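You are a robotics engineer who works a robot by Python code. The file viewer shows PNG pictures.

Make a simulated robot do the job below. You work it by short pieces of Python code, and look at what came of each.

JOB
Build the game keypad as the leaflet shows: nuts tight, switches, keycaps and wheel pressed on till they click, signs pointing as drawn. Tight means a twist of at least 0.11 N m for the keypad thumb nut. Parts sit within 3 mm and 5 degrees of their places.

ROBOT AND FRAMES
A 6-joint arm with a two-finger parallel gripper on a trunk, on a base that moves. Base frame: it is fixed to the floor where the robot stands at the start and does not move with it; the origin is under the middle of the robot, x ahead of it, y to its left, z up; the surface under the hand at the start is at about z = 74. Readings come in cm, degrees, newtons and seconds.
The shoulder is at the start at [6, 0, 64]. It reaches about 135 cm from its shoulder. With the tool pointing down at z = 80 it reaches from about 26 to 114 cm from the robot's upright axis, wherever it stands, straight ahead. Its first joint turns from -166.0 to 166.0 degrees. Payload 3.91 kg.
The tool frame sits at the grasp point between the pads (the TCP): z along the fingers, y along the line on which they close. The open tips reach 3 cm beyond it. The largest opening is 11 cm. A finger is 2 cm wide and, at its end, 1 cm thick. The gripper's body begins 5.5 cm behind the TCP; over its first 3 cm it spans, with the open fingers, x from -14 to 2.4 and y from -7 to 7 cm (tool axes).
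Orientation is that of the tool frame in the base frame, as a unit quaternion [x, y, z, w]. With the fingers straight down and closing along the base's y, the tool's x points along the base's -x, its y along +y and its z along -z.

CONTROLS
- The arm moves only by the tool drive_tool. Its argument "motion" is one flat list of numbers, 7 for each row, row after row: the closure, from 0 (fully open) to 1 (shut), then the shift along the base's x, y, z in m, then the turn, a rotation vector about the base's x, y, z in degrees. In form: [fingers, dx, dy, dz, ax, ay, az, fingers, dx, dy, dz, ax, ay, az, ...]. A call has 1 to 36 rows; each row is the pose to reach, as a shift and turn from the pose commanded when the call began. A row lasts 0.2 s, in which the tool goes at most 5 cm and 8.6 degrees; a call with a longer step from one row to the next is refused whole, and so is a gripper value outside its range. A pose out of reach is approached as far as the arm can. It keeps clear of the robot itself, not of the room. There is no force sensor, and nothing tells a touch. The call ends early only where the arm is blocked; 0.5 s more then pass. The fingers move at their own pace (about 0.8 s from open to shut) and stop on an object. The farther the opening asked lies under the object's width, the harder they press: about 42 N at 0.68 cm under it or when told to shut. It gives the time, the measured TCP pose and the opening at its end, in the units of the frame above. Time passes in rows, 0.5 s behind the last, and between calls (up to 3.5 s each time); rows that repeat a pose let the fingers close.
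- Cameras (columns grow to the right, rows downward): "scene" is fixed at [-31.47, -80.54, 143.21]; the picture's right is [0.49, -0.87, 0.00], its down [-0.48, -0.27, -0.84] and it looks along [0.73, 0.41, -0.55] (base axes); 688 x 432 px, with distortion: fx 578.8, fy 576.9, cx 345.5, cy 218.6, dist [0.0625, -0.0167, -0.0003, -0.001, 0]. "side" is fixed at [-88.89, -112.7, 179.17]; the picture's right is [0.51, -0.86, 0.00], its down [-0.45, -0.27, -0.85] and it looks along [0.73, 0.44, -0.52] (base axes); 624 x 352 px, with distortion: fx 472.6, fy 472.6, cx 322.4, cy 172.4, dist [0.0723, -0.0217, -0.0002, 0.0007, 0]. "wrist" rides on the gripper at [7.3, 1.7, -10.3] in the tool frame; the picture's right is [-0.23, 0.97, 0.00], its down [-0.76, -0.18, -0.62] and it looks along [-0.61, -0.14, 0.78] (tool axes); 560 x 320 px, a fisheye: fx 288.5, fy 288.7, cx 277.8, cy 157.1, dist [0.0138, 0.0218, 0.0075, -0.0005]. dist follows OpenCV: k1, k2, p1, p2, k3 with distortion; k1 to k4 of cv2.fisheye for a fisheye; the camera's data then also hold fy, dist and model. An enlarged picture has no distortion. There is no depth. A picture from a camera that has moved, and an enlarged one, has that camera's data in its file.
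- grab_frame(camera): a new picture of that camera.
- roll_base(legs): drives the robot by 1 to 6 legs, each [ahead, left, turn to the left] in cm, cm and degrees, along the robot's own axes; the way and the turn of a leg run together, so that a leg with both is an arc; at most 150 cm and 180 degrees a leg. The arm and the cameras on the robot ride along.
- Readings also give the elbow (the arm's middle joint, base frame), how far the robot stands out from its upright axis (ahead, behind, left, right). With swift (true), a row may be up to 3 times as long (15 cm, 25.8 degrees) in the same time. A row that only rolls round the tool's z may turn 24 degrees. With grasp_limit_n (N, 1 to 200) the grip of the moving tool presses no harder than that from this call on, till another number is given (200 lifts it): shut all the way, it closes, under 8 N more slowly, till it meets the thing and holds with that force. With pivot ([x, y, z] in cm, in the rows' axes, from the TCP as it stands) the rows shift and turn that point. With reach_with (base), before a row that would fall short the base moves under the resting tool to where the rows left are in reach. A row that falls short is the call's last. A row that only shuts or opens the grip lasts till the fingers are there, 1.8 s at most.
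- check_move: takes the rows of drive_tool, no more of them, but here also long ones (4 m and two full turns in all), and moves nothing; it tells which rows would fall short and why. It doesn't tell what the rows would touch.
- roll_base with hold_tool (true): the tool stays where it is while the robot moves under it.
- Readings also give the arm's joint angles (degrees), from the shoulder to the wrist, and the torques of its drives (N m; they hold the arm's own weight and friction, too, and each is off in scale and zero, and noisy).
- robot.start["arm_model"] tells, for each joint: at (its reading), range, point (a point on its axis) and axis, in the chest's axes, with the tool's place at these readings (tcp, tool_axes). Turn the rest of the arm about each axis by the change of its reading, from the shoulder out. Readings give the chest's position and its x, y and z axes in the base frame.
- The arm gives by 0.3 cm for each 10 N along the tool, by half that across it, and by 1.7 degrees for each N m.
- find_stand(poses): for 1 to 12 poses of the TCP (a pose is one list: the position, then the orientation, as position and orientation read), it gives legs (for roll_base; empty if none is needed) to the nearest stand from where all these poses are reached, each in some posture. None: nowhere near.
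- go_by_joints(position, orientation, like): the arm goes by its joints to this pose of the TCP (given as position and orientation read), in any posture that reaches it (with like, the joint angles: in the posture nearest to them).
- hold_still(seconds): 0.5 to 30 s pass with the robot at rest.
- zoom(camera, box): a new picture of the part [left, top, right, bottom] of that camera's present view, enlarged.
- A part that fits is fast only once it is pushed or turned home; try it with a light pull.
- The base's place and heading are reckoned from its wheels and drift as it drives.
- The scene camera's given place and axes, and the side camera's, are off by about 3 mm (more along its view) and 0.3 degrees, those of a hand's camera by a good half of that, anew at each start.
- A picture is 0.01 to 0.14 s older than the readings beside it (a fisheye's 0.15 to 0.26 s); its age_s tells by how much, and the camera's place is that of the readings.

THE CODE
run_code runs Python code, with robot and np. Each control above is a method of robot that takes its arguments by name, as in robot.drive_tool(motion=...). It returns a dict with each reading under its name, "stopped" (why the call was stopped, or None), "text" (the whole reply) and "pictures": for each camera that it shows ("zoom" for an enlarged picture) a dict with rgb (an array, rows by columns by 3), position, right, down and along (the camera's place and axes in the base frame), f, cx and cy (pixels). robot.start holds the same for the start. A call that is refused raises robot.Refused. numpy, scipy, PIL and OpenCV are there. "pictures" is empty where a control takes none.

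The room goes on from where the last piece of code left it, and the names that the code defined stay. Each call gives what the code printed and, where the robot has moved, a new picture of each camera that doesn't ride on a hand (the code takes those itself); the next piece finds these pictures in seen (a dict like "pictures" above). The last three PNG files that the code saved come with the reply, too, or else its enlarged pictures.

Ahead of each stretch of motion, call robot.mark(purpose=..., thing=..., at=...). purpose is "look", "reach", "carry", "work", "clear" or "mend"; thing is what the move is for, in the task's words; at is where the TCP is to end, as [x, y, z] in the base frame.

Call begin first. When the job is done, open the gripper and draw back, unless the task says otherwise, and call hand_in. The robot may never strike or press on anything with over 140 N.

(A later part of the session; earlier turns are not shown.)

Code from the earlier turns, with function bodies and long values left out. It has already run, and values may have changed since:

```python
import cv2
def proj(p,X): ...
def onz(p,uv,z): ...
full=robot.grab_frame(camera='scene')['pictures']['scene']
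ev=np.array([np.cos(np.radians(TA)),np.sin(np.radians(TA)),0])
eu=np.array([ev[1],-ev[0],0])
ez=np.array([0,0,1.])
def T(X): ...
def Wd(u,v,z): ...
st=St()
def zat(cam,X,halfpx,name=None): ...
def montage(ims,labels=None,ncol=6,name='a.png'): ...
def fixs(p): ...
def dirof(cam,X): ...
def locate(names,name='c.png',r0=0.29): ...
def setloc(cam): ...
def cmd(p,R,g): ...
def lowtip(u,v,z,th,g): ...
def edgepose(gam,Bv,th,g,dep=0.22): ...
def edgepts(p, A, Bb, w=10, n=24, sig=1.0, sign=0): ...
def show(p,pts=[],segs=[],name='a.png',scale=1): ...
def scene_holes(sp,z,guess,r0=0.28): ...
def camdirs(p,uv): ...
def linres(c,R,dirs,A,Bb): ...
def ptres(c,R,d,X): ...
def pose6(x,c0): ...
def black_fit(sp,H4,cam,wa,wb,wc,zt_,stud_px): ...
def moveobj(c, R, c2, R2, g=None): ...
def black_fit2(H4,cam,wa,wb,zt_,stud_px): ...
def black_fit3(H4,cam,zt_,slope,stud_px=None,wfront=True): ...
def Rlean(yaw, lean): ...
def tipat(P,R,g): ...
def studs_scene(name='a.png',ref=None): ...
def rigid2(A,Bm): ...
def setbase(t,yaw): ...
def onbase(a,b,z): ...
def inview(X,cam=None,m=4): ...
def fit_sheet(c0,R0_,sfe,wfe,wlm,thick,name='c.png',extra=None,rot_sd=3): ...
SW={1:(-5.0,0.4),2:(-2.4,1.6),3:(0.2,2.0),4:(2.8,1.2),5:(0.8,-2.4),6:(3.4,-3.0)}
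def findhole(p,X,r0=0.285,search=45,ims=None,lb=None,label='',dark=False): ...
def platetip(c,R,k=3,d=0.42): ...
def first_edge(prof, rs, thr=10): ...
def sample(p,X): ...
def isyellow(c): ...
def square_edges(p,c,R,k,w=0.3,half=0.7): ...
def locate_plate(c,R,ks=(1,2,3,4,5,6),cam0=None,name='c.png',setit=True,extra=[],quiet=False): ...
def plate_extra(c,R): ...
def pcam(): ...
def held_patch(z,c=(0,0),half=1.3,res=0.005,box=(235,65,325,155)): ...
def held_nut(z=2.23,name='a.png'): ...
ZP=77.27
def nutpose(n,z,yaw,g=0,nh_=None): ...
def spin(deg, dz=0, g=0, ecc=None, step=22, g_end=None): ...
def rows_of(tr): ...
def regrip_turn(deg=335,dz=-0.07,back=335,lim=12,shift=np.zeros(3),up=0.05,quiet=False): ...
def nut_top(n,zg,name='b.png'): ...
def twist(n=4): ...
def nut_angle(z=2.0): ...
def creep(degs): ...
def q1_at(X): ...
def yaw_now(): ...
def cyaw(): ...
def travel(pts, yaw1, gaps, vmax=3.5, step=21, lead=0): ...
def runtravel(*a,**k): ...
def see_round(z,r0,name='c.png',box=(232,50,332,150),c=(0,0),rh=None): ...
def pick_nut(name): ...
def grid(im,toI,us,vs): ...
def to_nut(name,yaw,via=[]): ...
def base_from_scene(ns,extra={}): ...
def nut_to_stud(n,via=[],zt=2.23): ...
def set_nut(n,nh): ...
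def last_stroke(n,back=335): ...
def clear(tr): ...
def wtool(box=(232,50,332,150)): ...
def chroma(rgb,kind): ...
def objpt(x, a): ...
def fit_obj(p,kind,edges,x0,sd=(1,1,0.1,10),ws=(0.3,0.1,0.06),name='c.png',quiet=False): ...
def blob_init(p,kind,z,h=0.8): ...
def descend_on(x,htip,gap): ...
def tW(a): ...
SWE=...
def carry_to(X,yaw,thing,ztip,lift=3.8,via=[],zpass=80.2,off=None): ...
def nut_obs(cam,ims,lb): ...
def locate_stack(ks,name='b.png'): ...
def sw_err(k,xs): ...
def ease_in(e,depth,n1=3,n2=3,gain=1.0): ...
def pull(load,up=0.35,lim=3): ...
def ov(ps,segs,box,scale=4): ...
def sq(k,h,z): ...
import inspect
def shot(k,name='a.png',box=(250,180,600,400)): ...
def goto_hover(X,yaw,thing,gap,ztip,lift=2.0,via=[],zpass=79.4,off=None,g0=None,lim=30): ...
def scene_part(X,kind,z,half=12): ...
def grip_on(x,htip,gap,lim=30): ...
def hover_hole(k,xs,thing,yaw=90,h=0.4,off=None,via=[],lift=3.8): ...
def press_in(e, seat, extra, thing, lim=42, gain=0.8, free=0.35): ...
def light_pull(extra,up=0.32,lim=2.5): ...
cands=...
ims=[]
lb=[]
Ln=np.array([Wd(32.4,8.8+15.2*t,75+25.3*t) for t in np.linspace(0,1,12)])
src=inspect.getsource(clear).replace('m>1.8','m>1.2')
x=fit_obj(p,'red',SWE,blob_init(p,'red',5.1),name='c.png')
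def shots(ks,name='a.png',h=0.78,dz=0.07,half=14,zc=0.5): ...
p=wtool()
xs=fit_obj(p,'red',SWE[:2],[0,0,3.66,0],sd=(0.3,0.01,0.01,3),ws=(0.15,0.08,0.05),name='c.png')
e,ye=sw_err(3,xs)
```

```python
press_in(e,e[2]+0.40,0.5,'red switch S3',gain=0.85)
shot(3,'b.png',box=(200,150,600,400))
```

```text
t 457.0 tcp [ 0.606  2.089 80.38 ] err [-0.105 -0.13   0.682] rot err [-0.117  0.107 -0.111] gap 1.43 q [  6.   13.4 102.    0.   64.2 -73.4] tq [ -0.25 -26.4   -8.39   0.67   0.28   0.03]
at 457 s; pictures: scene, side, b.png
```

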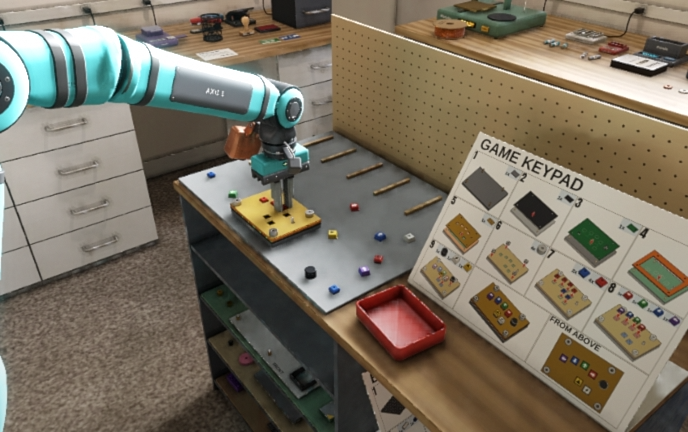

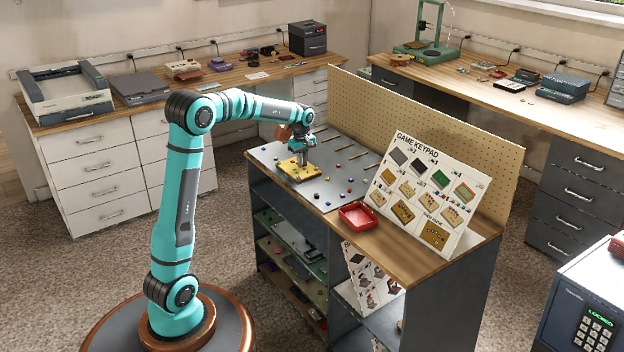

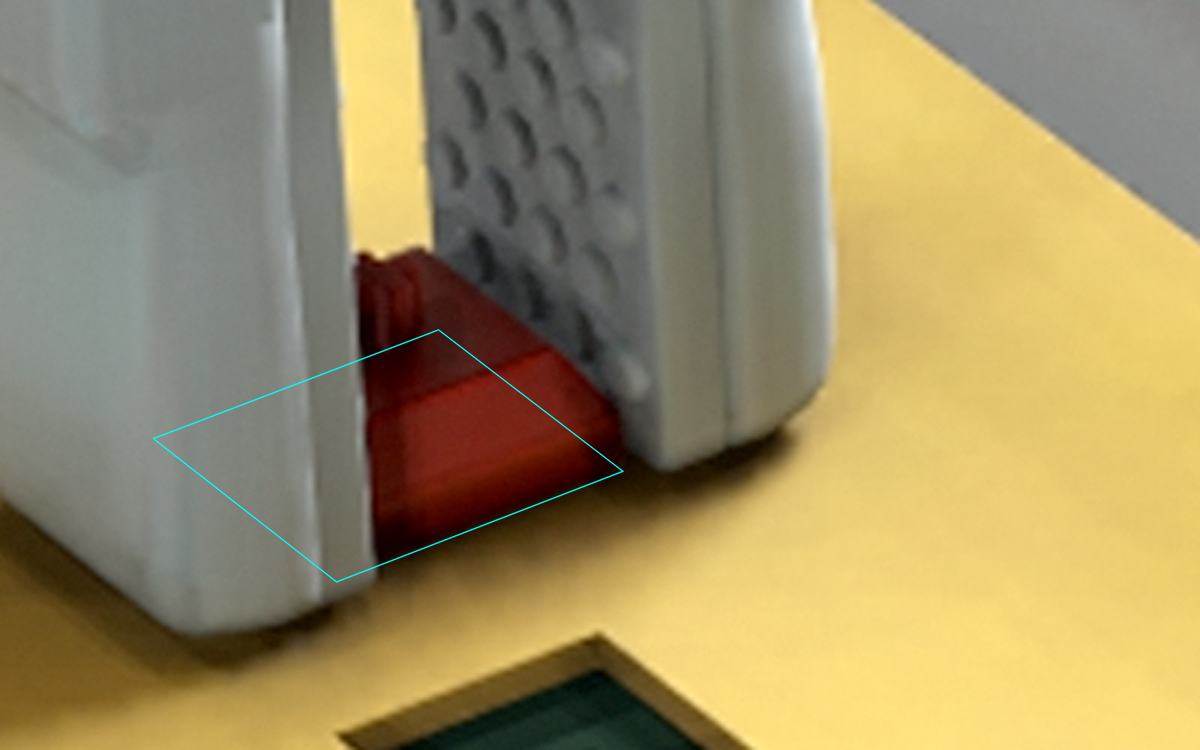

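```python
light_pull(0.45,up=0.4)
shot(3,'b.png',box=(200,150,600,400))
```

```text
t 459.5 tcp [ 0.693  2.115 80.85 ] err [-0.018 -0.105  0.302] rot err [-0.308 -0.02   0.047] gap 1.17 q [  6.   13.2 101.8   0.   64.5 -73.3] tq [  0.5  -30.59 -11.37   0.57   0.05   0.02]
at 460 s; pictures: scene, side, b.png
```

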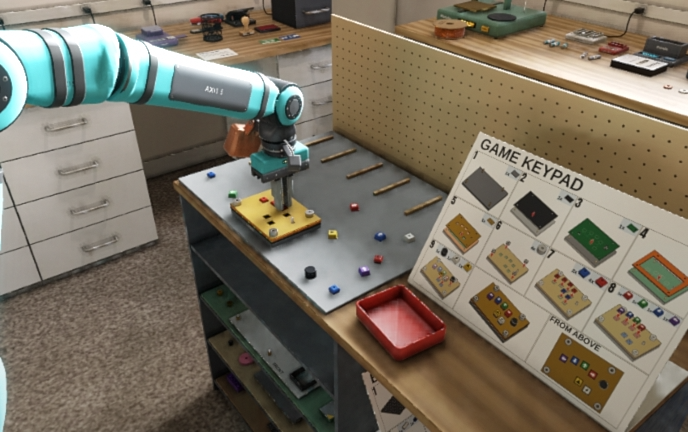

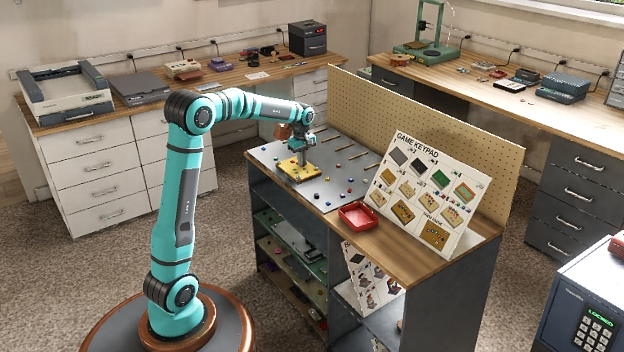

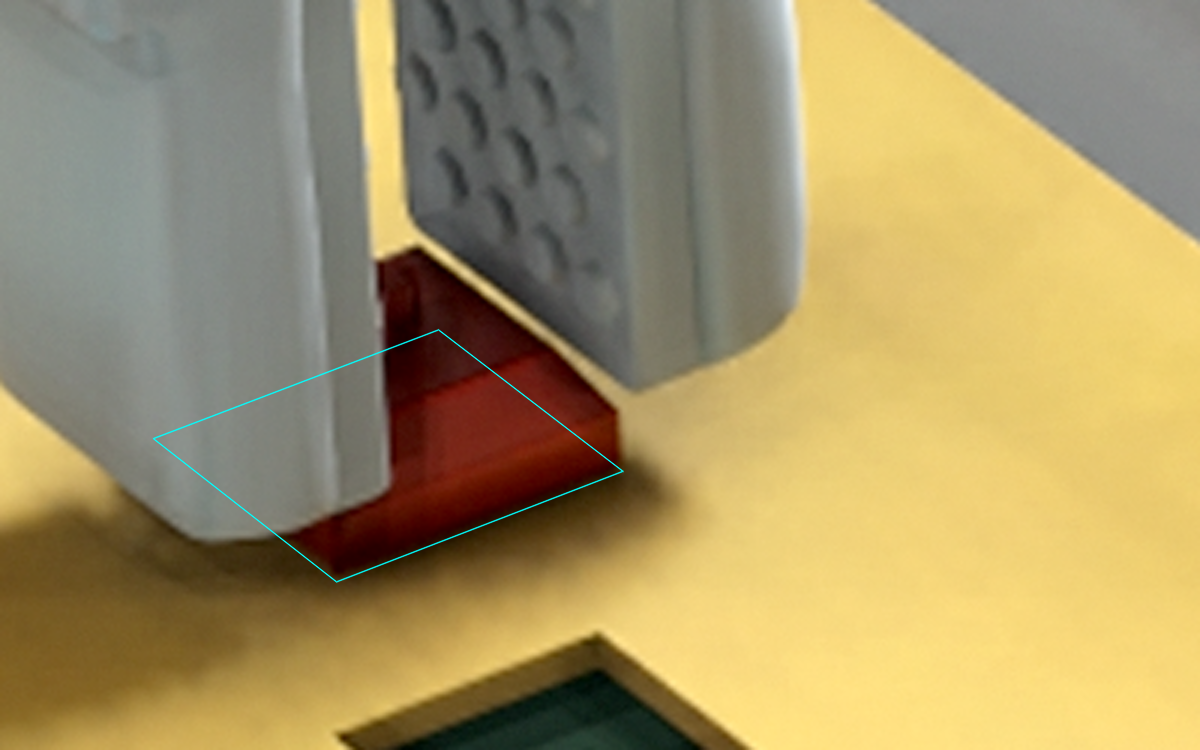

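```python
goto_hover(Wd(24.88,8.15,0),40,'red switch for S4',2.7,77.0,g0=2.0,lift=1.8,off=0.0*eu-0.1*ev+0.3*ez)
p=wtool(); x=fit_obj(p,'red',SWE,blob_init(p,'red',5.1),name='c.png')
shots([1,2,3])
```

```text
clear of leaflet 3.1 pegboard 16.3
t 464.0 tcp [24.873  7.877 80.01 ] err [-0.007 -0.373  0.31 ] rot err [0.306 0.044 0.099] gap 2.7 q [ 26.   16.2  98.7   0.5  65.  -43.5] tq [  0.92 -34.62 -12.85   0.42  -0.3   -0.03]
obj [-0.109 -0.112  4.975  2.137] edge med [ 0.001  0.001  0.002 -0.001] mad [0.003 0.003 0.003 0.002]
at 464 s; pictures: scene, side, c.png, a.png
```

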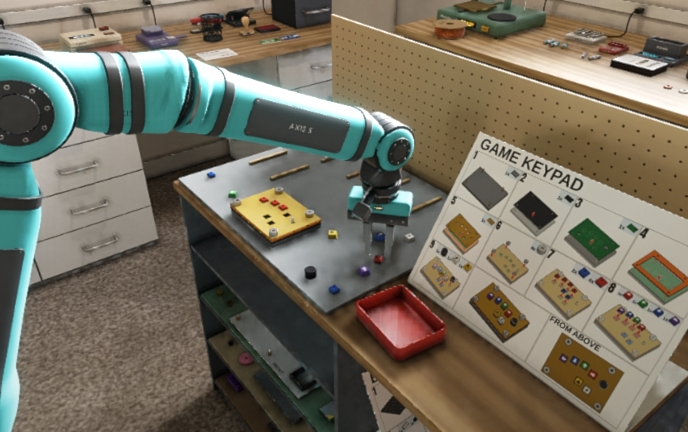

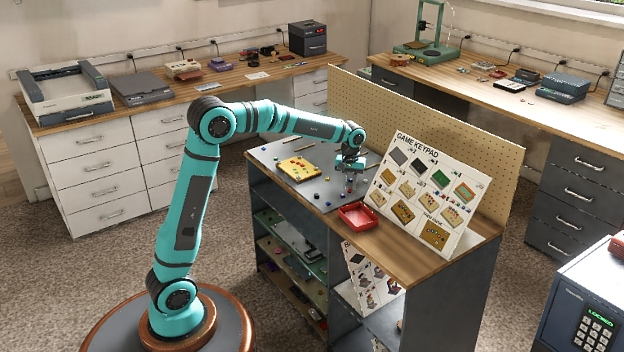

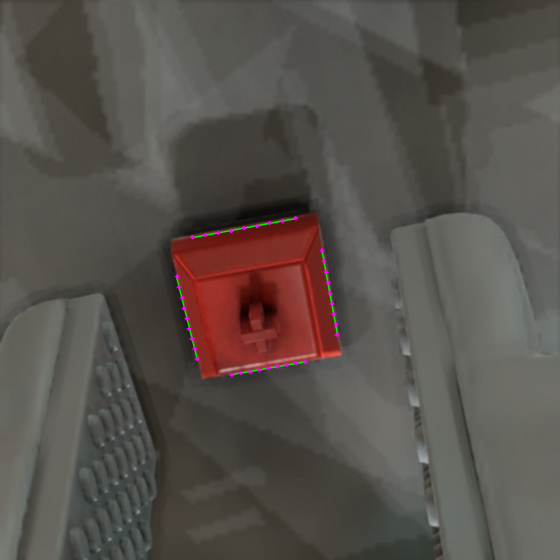

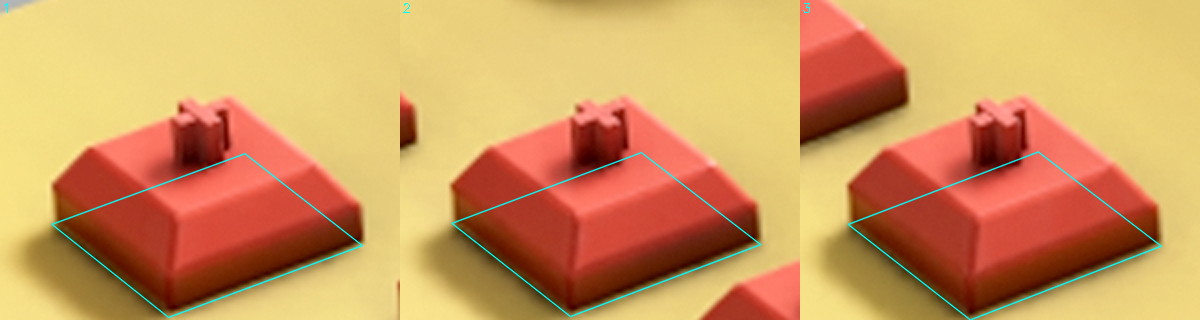

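```python
grip_on(x,0.66,2.7)
p=wtool(); xs=fit_obj(p,'red',SWE[:2],[0,0,3.66,0],sd=(0.3,0.01,0.01,3),ws=(0.15,0.08,0.05),name='c.png'); xs[1]=0
assert 1.36<st.gap<1.52 and abs(xs[0])<0.25
hover_hole(4,xs,'red switch S4',off=-0.02*eu-0.03*ev+0.34*ez)
cam=locate_stack([5,6]); e,ye=sw_err(4,xs)
shot(4,box=(200,100,600,400))
```

```text
t 466.5 tcp [24.95   8.029 78.65 ] err [ 0.054 -0.376  0.265] rot err [0.189 0.02  0.161] gap 1.45 q [ 26.   16.9  99.2   0.4  63.8 -41.5] tq [  1.1  -35.17 -12.84   0.45  -0.29  -0.04]
obj [-0.044  0.     3.663 -0.153] edge med [-0.004  0.004] mad [0.004 0.004]
clear of leaflet 2.8 pegboard 16.1
t 470.4 tcp [ 3.23   1.296 81.54 ] err [ 0.024 -0.159  0.477] rot err [-0.022  0.171 -0.111] gap 1.45 q [  7.9  11.7 103.2   0.2  64.9 -75.4] tq [  1.21 -30.02 -13.68   0.53  -0.12   0.05]
nuts 1 [0.039] edges [((5, 0, -1), 0.011), ((5, 0, 1), -0.007), ((5, 1, -1), 0.008), ((5, 1, 1), 0.003), ((6, 0, -1), 0.019), ((6, 0, 1), -0.007), ((6, 1, -1), -0.019), ((6, 1, 1), 0.023)] corr [-0.018 -0.101  0.034 -0.081 -0.032  0.239]
actual tcp [ 3.304  1.335 81.525] off uvz [ 0.097 -0.12   0.462] rot off uvz [-0.101 -0.16   0.252]
switch bottom vs hole [ 0.112 -0.09   0.593] rot [0.014 0.085 0.252]
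at 470 s; pictures: scene, side, c.png, b.png, a.png
```

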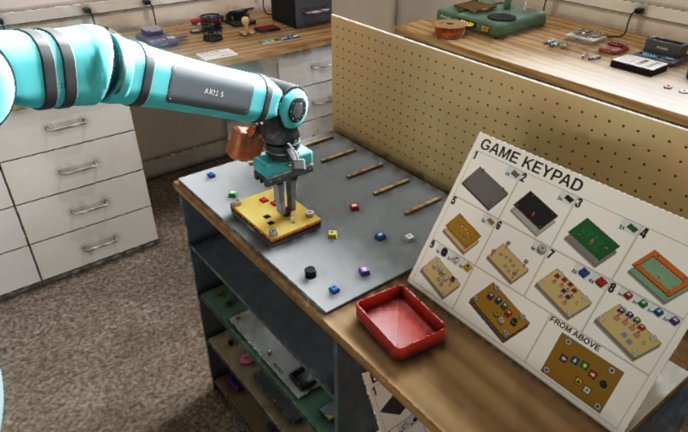

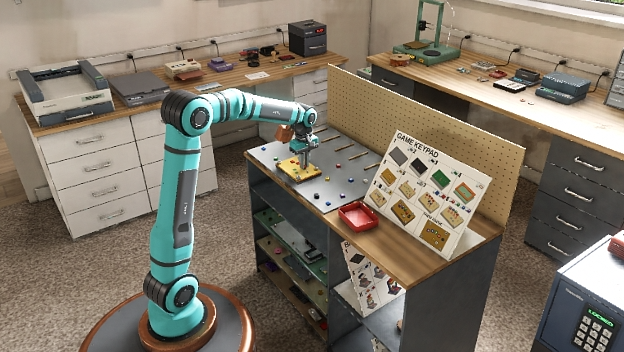

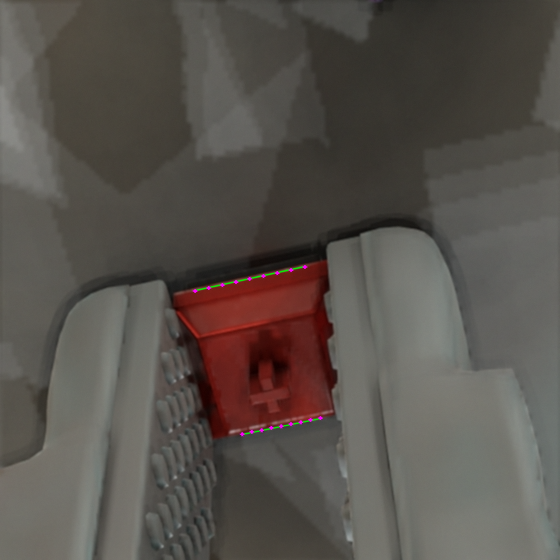

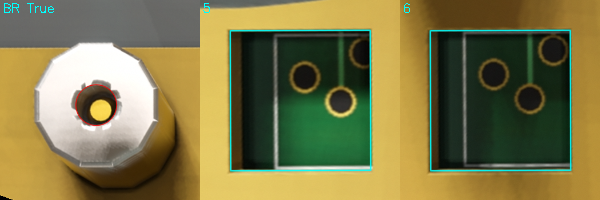

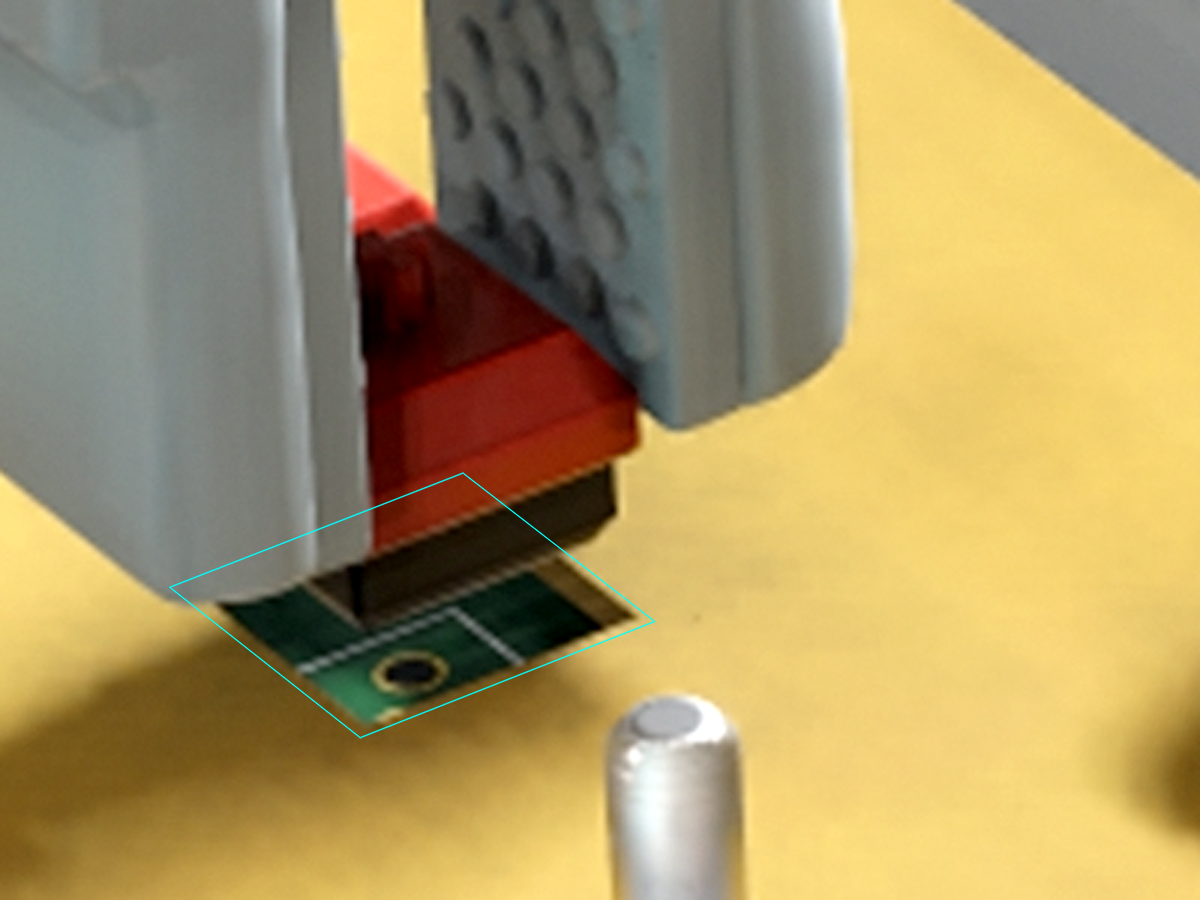

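```python
press_in(e,e[2]+0.40,0.5,'red switch S4',gain=0.85)
shot(4,'a.png',box=(200,150,600,400))
light_pull(0.45,up=0.4)
shot(4,'b.png',box=(200,150,600,400))
```

```text
t 472.5 tcp [ 3.048  1.393 80.36 ] err [-0.063 -0.138  0.79 ] rot err [-0.34   0.234 -0.048] gap 1.44 q [  7.7  12.2 103.7  -0.1  63.7 -75. ] tq [ -1.76 -21.71  -7.12   1.37  -0.08  -0.01]
t 475.0 tcp [ 3.029  1.309 80.88 ] err [-0.082 -0.222  0.46 ] rot err [-0.022 -0.243 -0.048] gap 1.17 q [  7.8  11.9 103.6   0.2  63.9 -75.2] tq [  1.01 -29.61 -11.45   0.54   0.    -0.03]
at 475 s; pictures: scene, side, a.png, b.png
```

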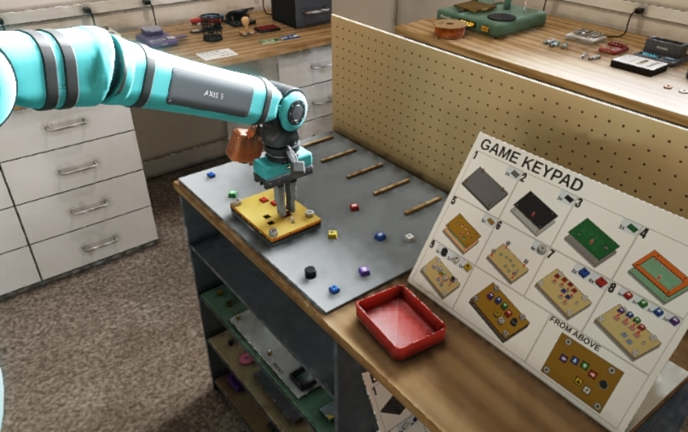

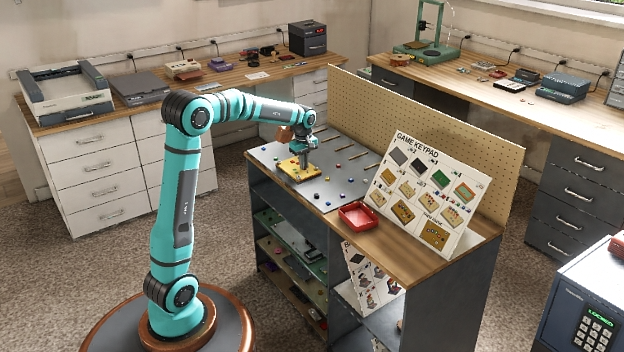

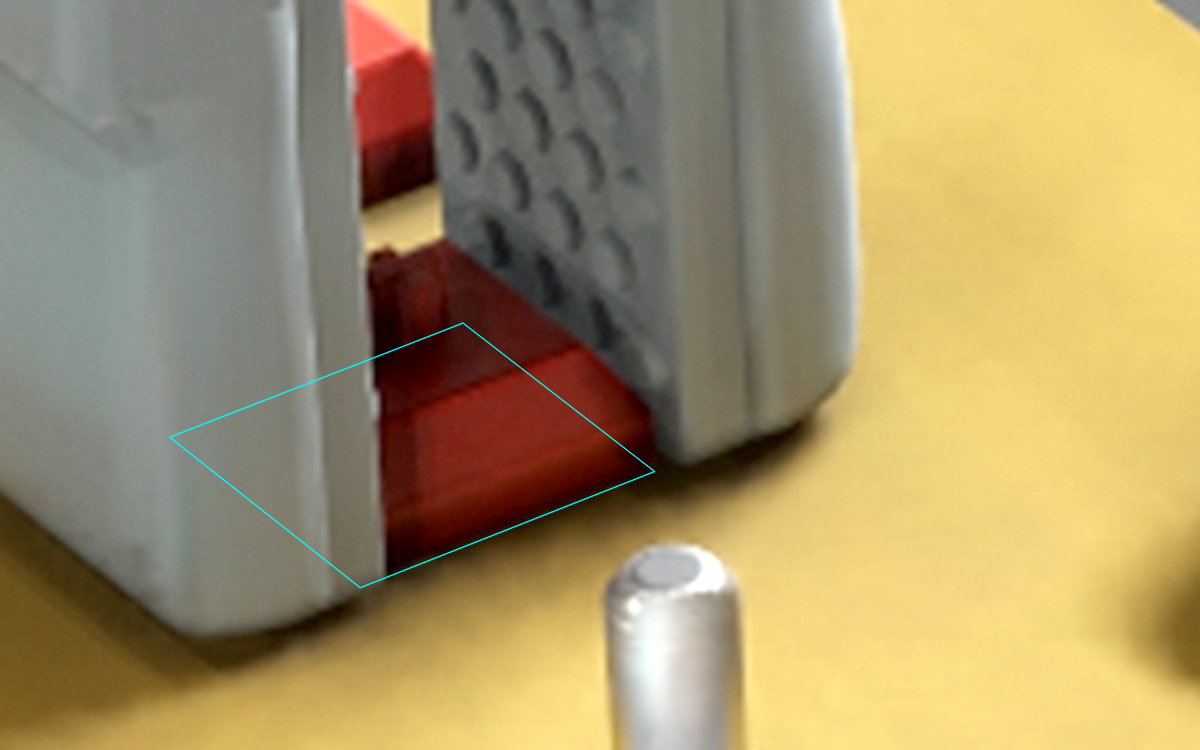

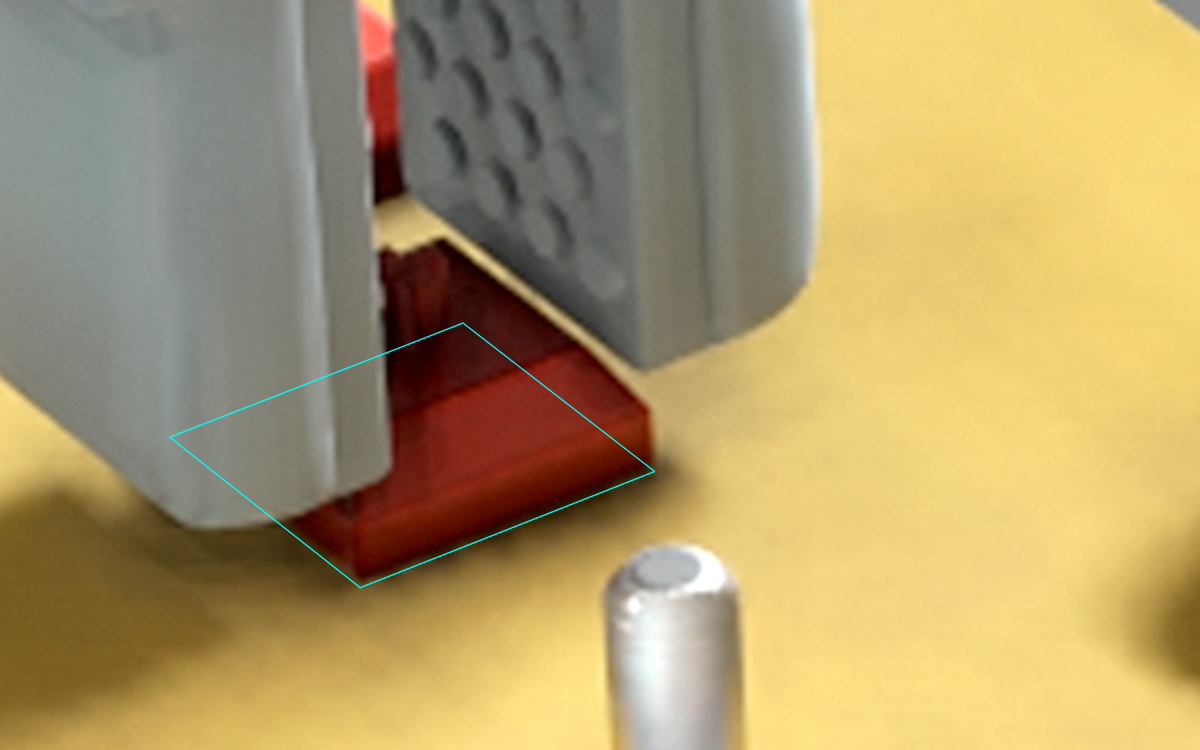

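```python
goto_hover(Wd(26.9,-3.95,0),90,'blue switch for S5',2.7,77.0,g0=2.0,lift=1.8,off=0.0*eu-0.15*ev+0.33*ez)
p=wtool(); x=fit_obj(p,'blue',SWE,blob_init(p,'blue',5.1),name='c.png')
shots([2,3,4])
```

```text
clear of leaflet 10.1 pegboard 29.2
t 479.4 tcp [26.858 -4.146 79.74 ] err [-0.042 -0.346  0.07 ] rot err [ 0.009 -0.084  0.167] gap 2.65 q [ 28.5   5.6 112.9   0.4  61.2 -96.1] tq [  1.38 -25.51 -12.63   0.46  -0.11  -0.06]
obj [ 0.008 -0.14   4.983 -0.147] edge med [-0.004  0.003  0.005 -0.003] mad [0.004 0.003 0.005 0.003]
at 479 s; pictures: scene, side, c.png, a.png
```

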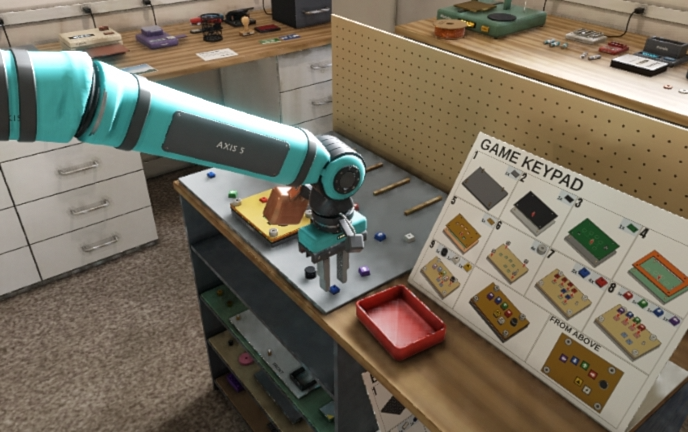

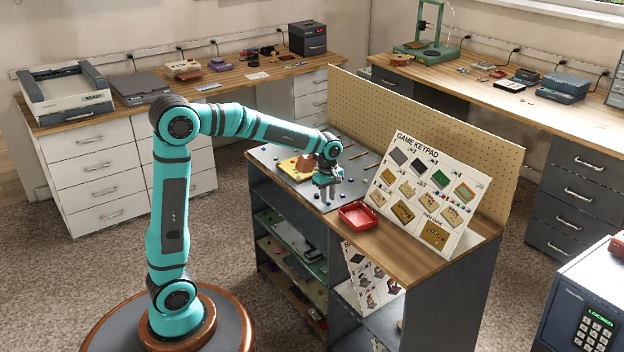

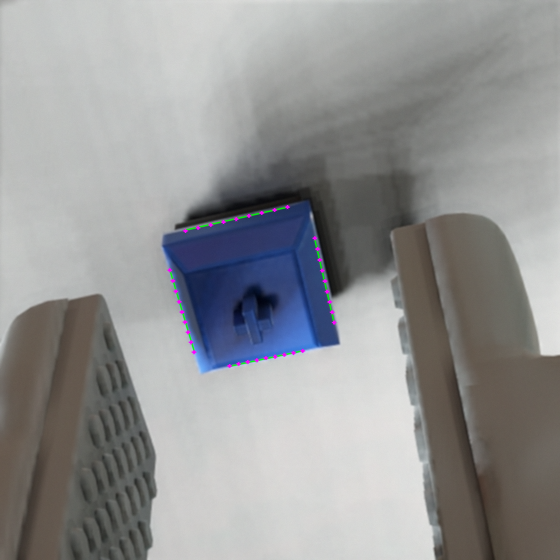

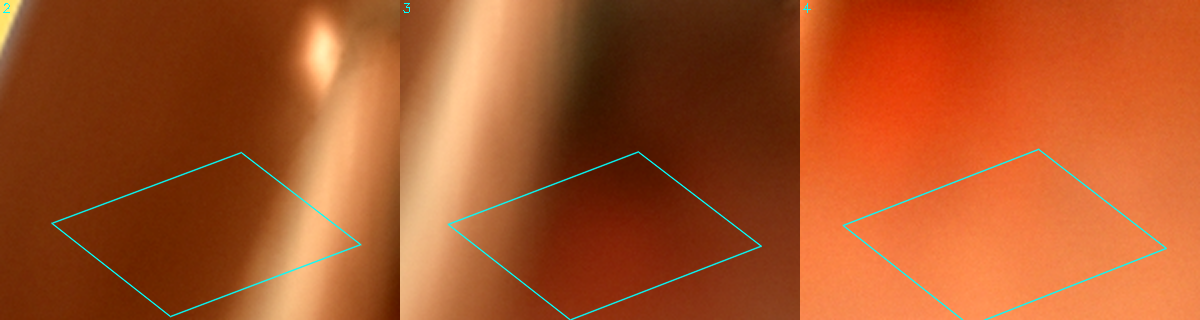

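```python
grip_on(x,0.66,2.7)
p=wtool(); xs=fit_obj(p,'blue',SWE[:2],[0,0,3.66,0],sd=(0.3,0.01,0.01,3),ws=(0.15,0.08,0.05),name='c.png'); xs[1]=0
assert 1.36<st.gap<1.52 and abs(xs[0])<0.25
hover_hole(5,xs,'blue switch S5',off=0.03*eu-0.08*ev+0.38*ez)
cam=locate_stack([6]); e,ye=sw_err(5,xs)
shot(5,box=(200,100,600,400))
```

```text
t 481.6 tcp [26.845 -3.858 78.55 ] err [-0.063 -0.198  0.203] rot err [0.2   0.043 0.021] gap 1.46 q [ 28.5   6.5 113.2   0.4  60.2 -96.1] tq [  0.7  -25.06 -12.25   0.5   -0.24   0.04]
obj [-0.009 -0.     3.665  0.155] edge med [-0.007  0.007] mad [0.007 0.007]
clear of leaflet 9.7 pegboard 32.8
t 486.0 tcp [ 0.968 -2.555 81.32 ] err [-0.168 -0.452  0.295] rot err [ 0.201  0.043 -0.046] gap 1.46 q [  5.2   9.1 106.8   0.3  63.8 -72.7] tq [  1.51 -28.02 -13.14   0.41  -0.14   0.  ]
nuts 1 [0.043] edges [((6, 0, -1), 0.022), ((6, 0, 1), -0.003), ((6, 1, -1), -0.01), ((6, 1, 1), 0.021)] corr [ 0.127 -0.145  0.009 -0.094 -0.062  0.181]
actual tcp [ 1.069 -2.333 81.336] off uvz [-0.067 -0.23   0.311] rot off uvz [-0.045  0.112  0.2  ]
switch bottom vs hole [-0.12  -0.145  0.401] rot [0.07  0.358 0.199]
at 486 s; pictures: scene, side, c.png, b.png, a.png
```

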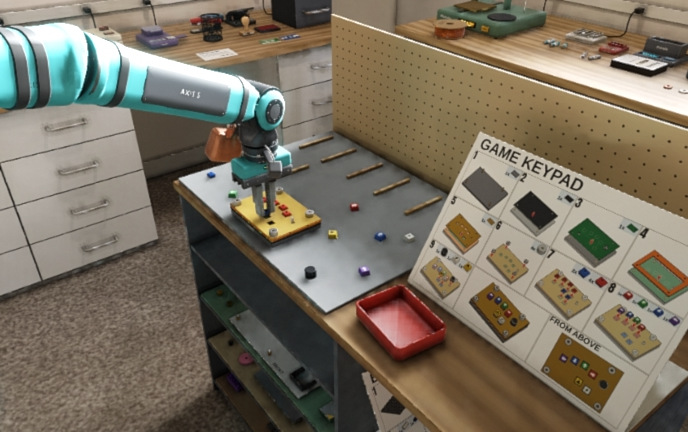

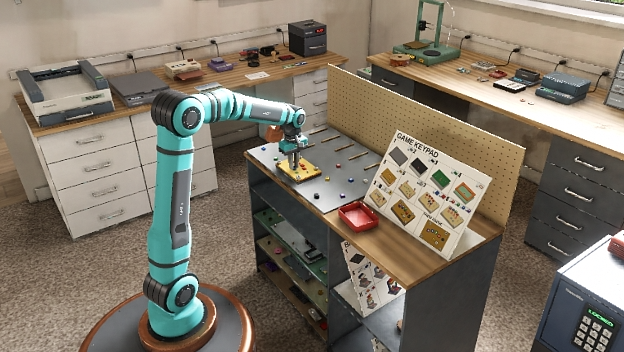

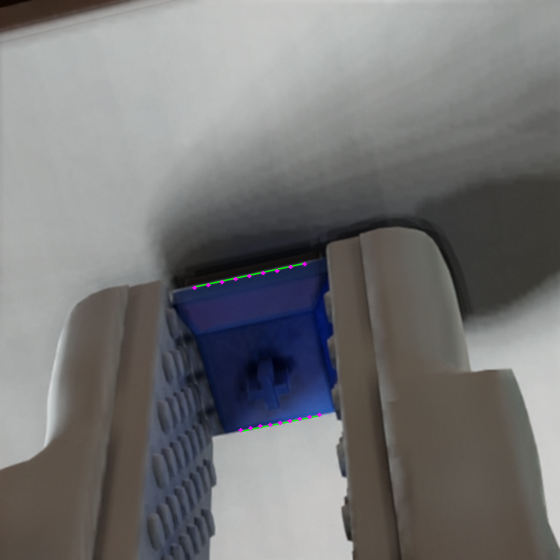

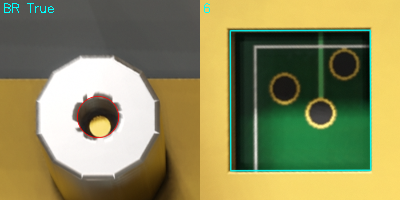

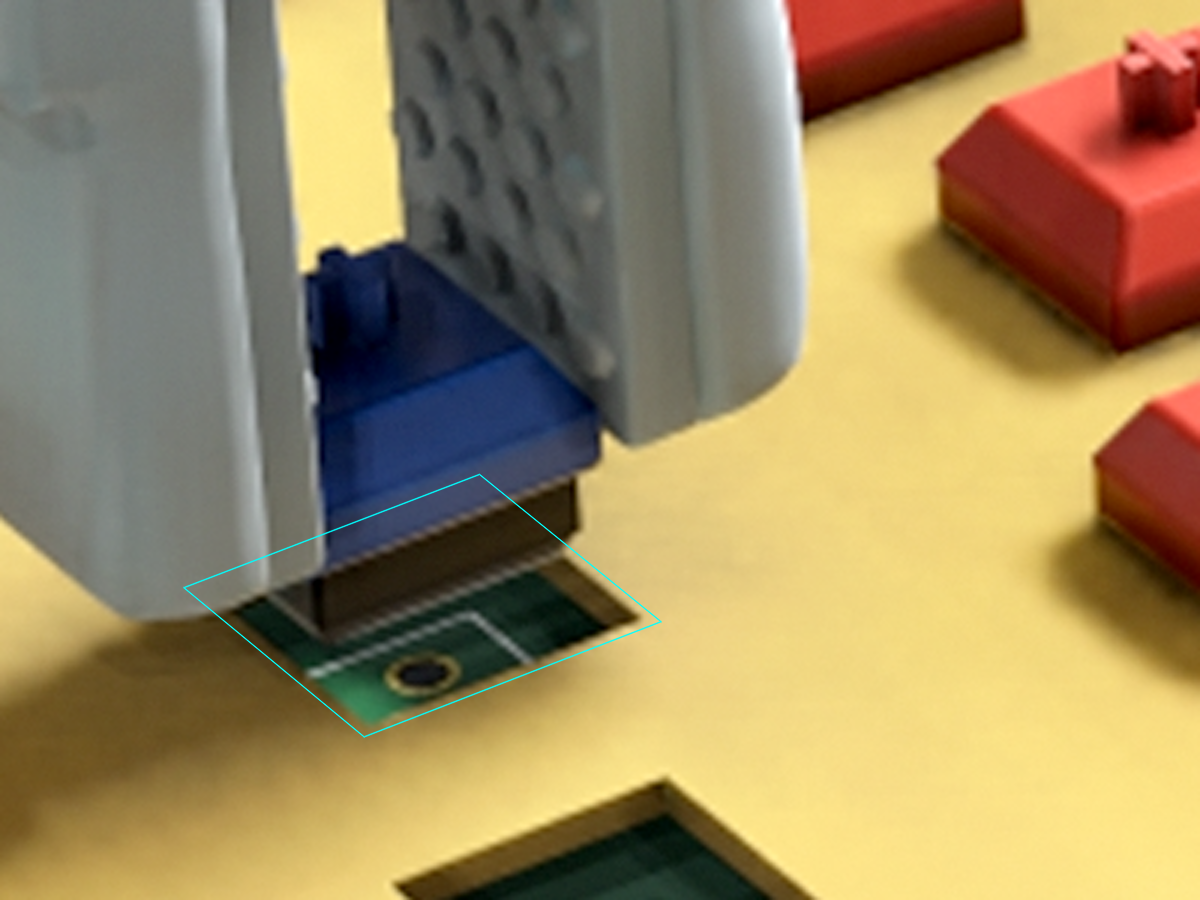

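```python
press_in(e,e[2]+0.40,0.5,'blue switch S5',gain=0.9)
shot(5,'a.png',box=(200,150,600,400))
light_pull(0.45,up=0.4)
shot(5,'b.png',box=(200,150,600,400))
```

```text
t 487.9 tcp [ 1.152 -2.347 80.31 ] err [-0.092 -0.375  0.586] rot err [-0.054  0.012 -0.047] gap 1.46 q [  5.3   9.6 107.2   0.2  62.9 -72.8] tq [  0.12 -21.05  -9.31   0.83  -0.63   0.  ]
t 491.0 tcp [ 1.118 -2.242 81.02 ] err [-0.125 -0.27   0.446] rot err [ 0.105  0.393 -0.046] gap 0.38 q [  5.4   9.5 106.7   0.3  63.7 -72.9] tq [  1.01 -23.95 -12.8    0.26  -1.09   0.03]
at 491 s; pictures: scene, side, a.png, b.png
```

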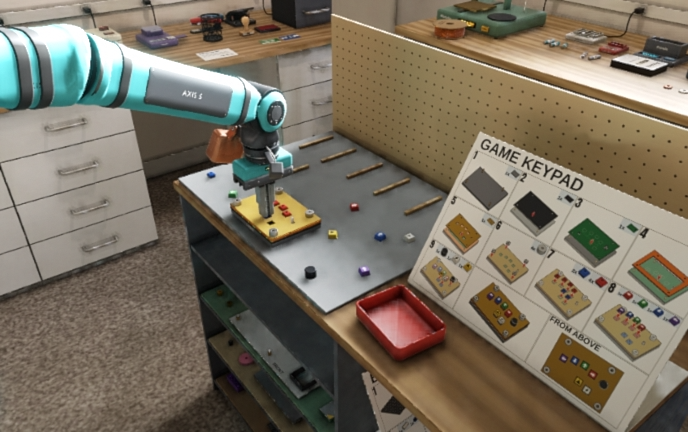

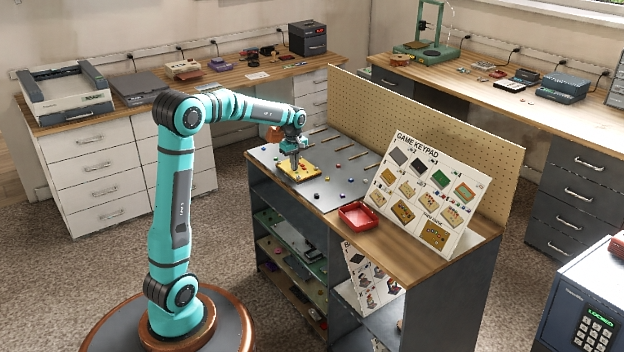

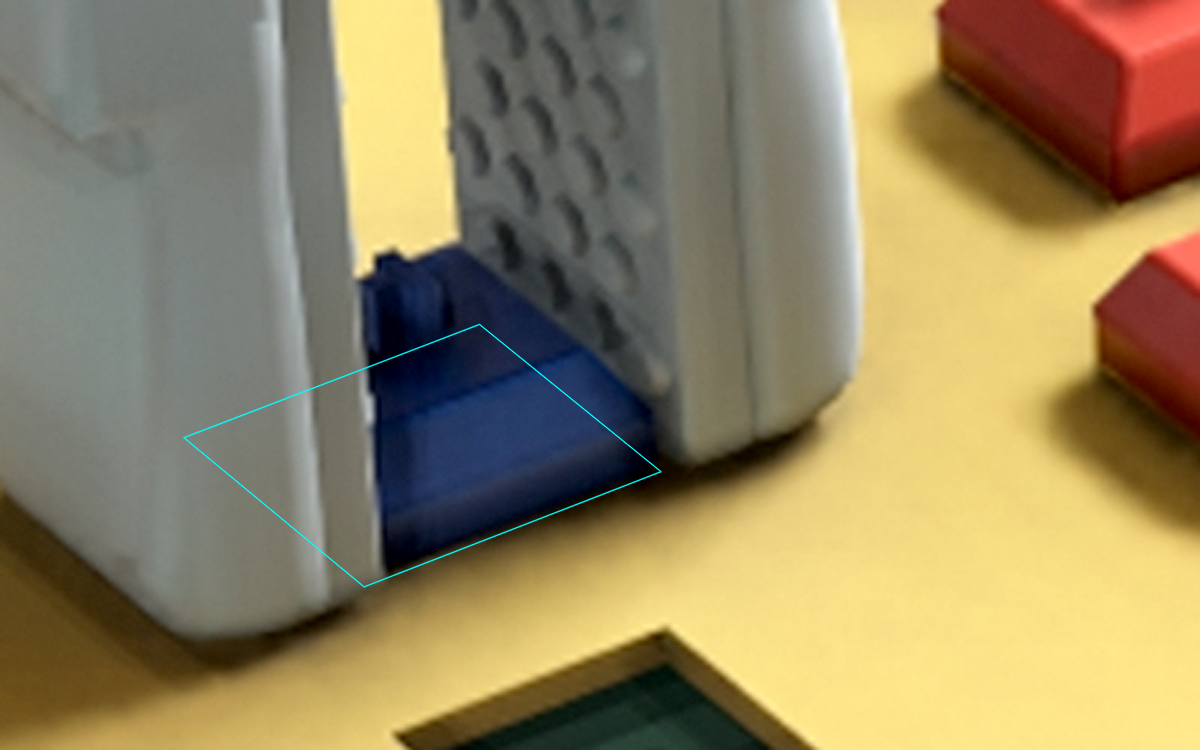

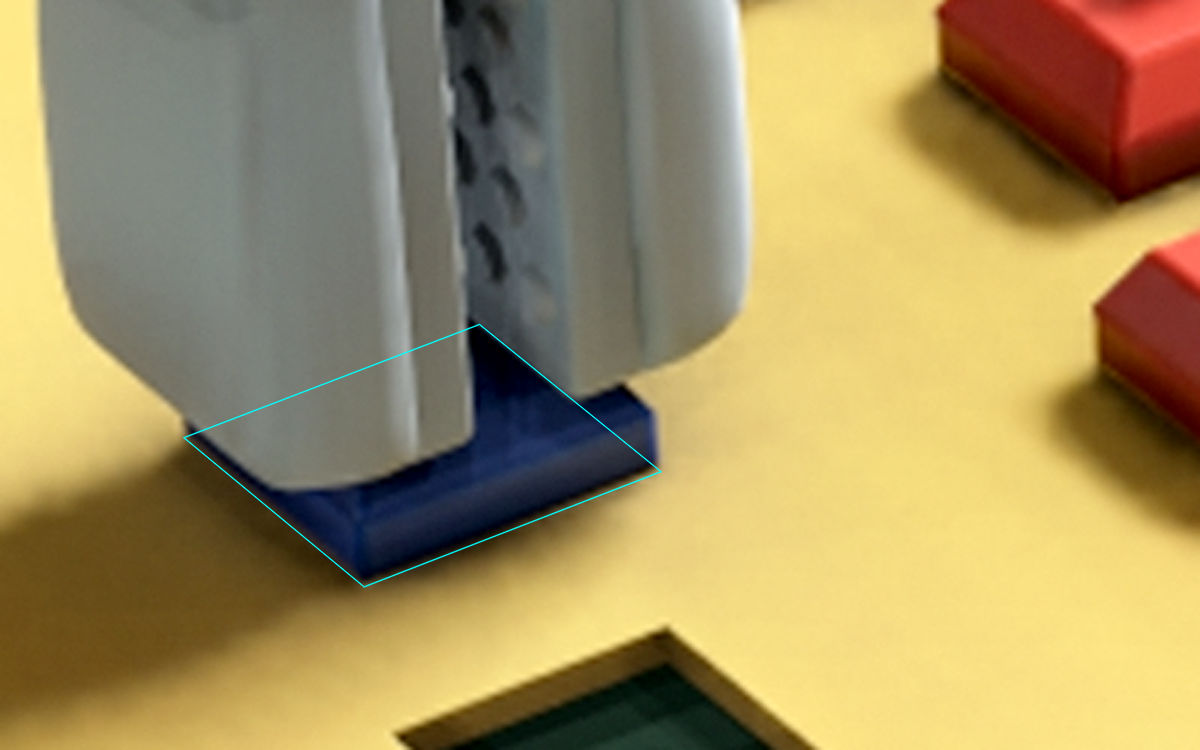

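```python
for px in [(158,243),(0,300),(285,160)]: print(px,T(onz(full,np.array(px,float),0)))
for px in [(0,100),(333,45),(175,182),(333,131)]: print(px,T(onz(full,np.array(px,float),74.6)))
```

```text
(158, 243) [-113.692    8.052    0.   ]
(0, 300) [-114.568  -50.911    0.   ]
(285, 160) [-144.873   91.55     0.   ]
(0, 100) [-107.087  -30.424   74.6  ]
(333, 45) [-92.3    85.201  74.6  ]
(175, 182) [-27.748 -10.237  74.6  ]
(333, 131) [-27.926  36.821  74.6  ]
at 491 s; pictures: none, as the robot has not moved
```

```python
goto_hover(Wd(-25.45,-1.8,0),96,'blue switch for S6',2.7,77.0,g0=1.3,lift=1.7,off=-0.05*eu-0.15*ev+0.3*ez)
p=wtool(); x=fit_obj(p,'blue',SWE,blob_init(p,'blue',5.1),name='c.png')
shots([1,2,3,4,5])
```

```text
clear of leaflet 26.3 pegboard 32.2
t 496.3 tcp [-25.455  -1.861  79.77 ] err [-0.055 -0.211  0.07 ] rot err [-0.181  0.203 -0.143] gap 2.68 q [-13.5  21.   91.7   0.   66.9 -59.5] tq [  0.74 -37.89 -13.1    0.48  -0.29   0.08]
obj [-0.086 -0.023  5.13   0.795] edge med [-0.003  0.005  0.003 -0.003] mad [0.003 0.005 0.003 0.003]
at 496 s; pictures: scene, side, c.png, a.png
```

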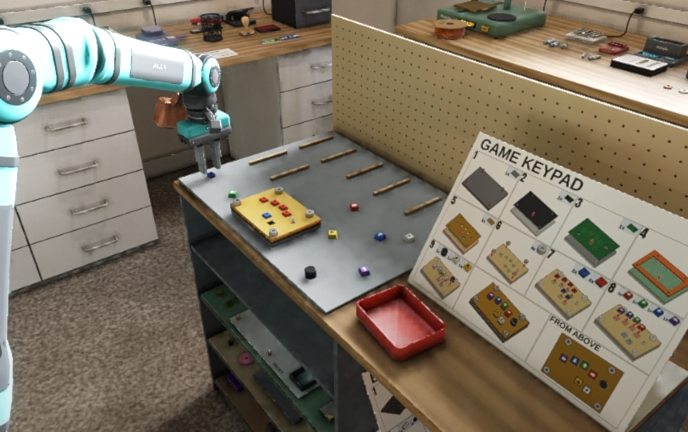

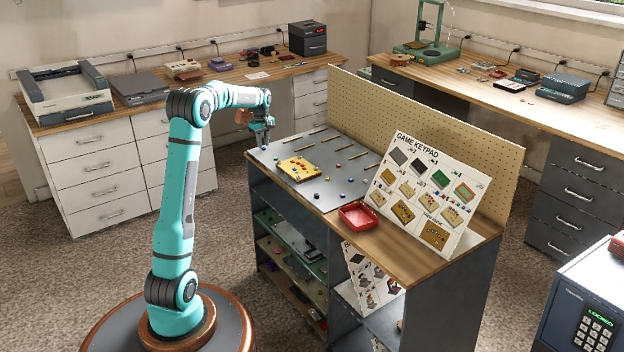

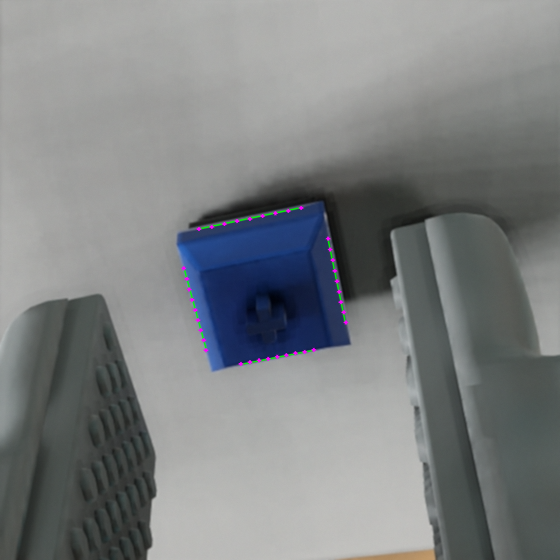

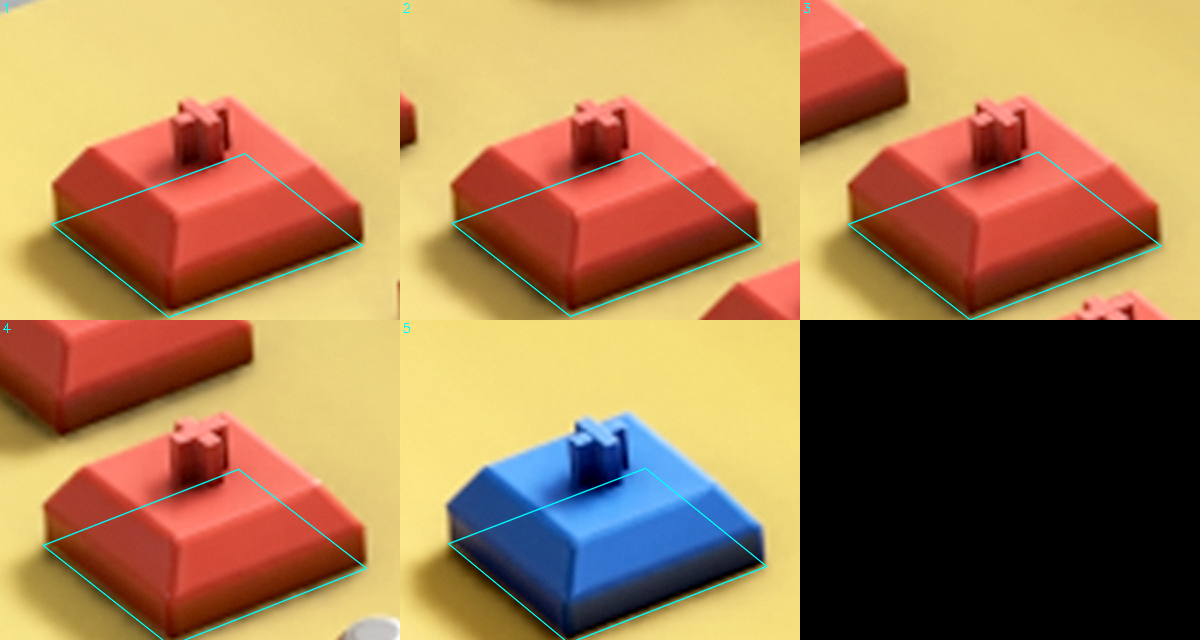

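```python
grip_on(x,0.67,2.7)
p=wtool(); xs=fit_obj(p,'blue',SWE[:2],[0,0,3.67,0],sd=(0.3,0.01,0.01,3),ws=(0.15,0.08,0.05),name='c.png'); xs[1]=0
assert 1.36<st.gap<1.52 and abs(xs[0])<0.25
hover_hole(6,xs,'blue switch S6',off=-0.06*eu-0.15*ev+0.35*ez,lift=4.2)
cam=locate_stack([]); e,ye=sw_err(6,xs)
shot(6,box=(200,100,600,400))
```

```text
t 498.8 tcp [-25.632  -1.827  78.47 ] err [-0.144 -0.191  0.23 ] rot err [-0.071 -0.143 -0.014] gap 1.46 q [-13.6  21.4  92.6   0.   65.4 -58.9] tq [  0.38 -38.12 -12.56   0.47  -0.39  -0.04]
obj [0.061 0.    3.674 0.554] edge med [-0.007  0.007] mad [0.007 0.007]
clear of leaflet 24.9 pegboard 32.2
t 503.9 tcp [ 3.782 -2.975 81.33 ] err [ 0.024 -0.351  0.266] rot err [0.2   0.043 0.049] gap 1.46 q [  7.6   7.9 108.2   0.5  63.6 -75.4] tq [  0.92 -27.12 -12.59   0.35  -0.21  -0.04]
nuts 1 [0.003] edges [] corr [ 0.13  -0.145 -0.004 -0.023 -0.02  -0.007]
actual tcp [ 3.848 -2.873 81.432] off uvz [ 0.09  -0.249  0.368] rot off uvz [-0.143  0.203  0.292]
switch bottom vs hole [ 0.121 -0.101  0.487] rot [-0.028  0.449  0.291]
at 504 s; pictures: scene, side, c.png, b.png, a.png
```

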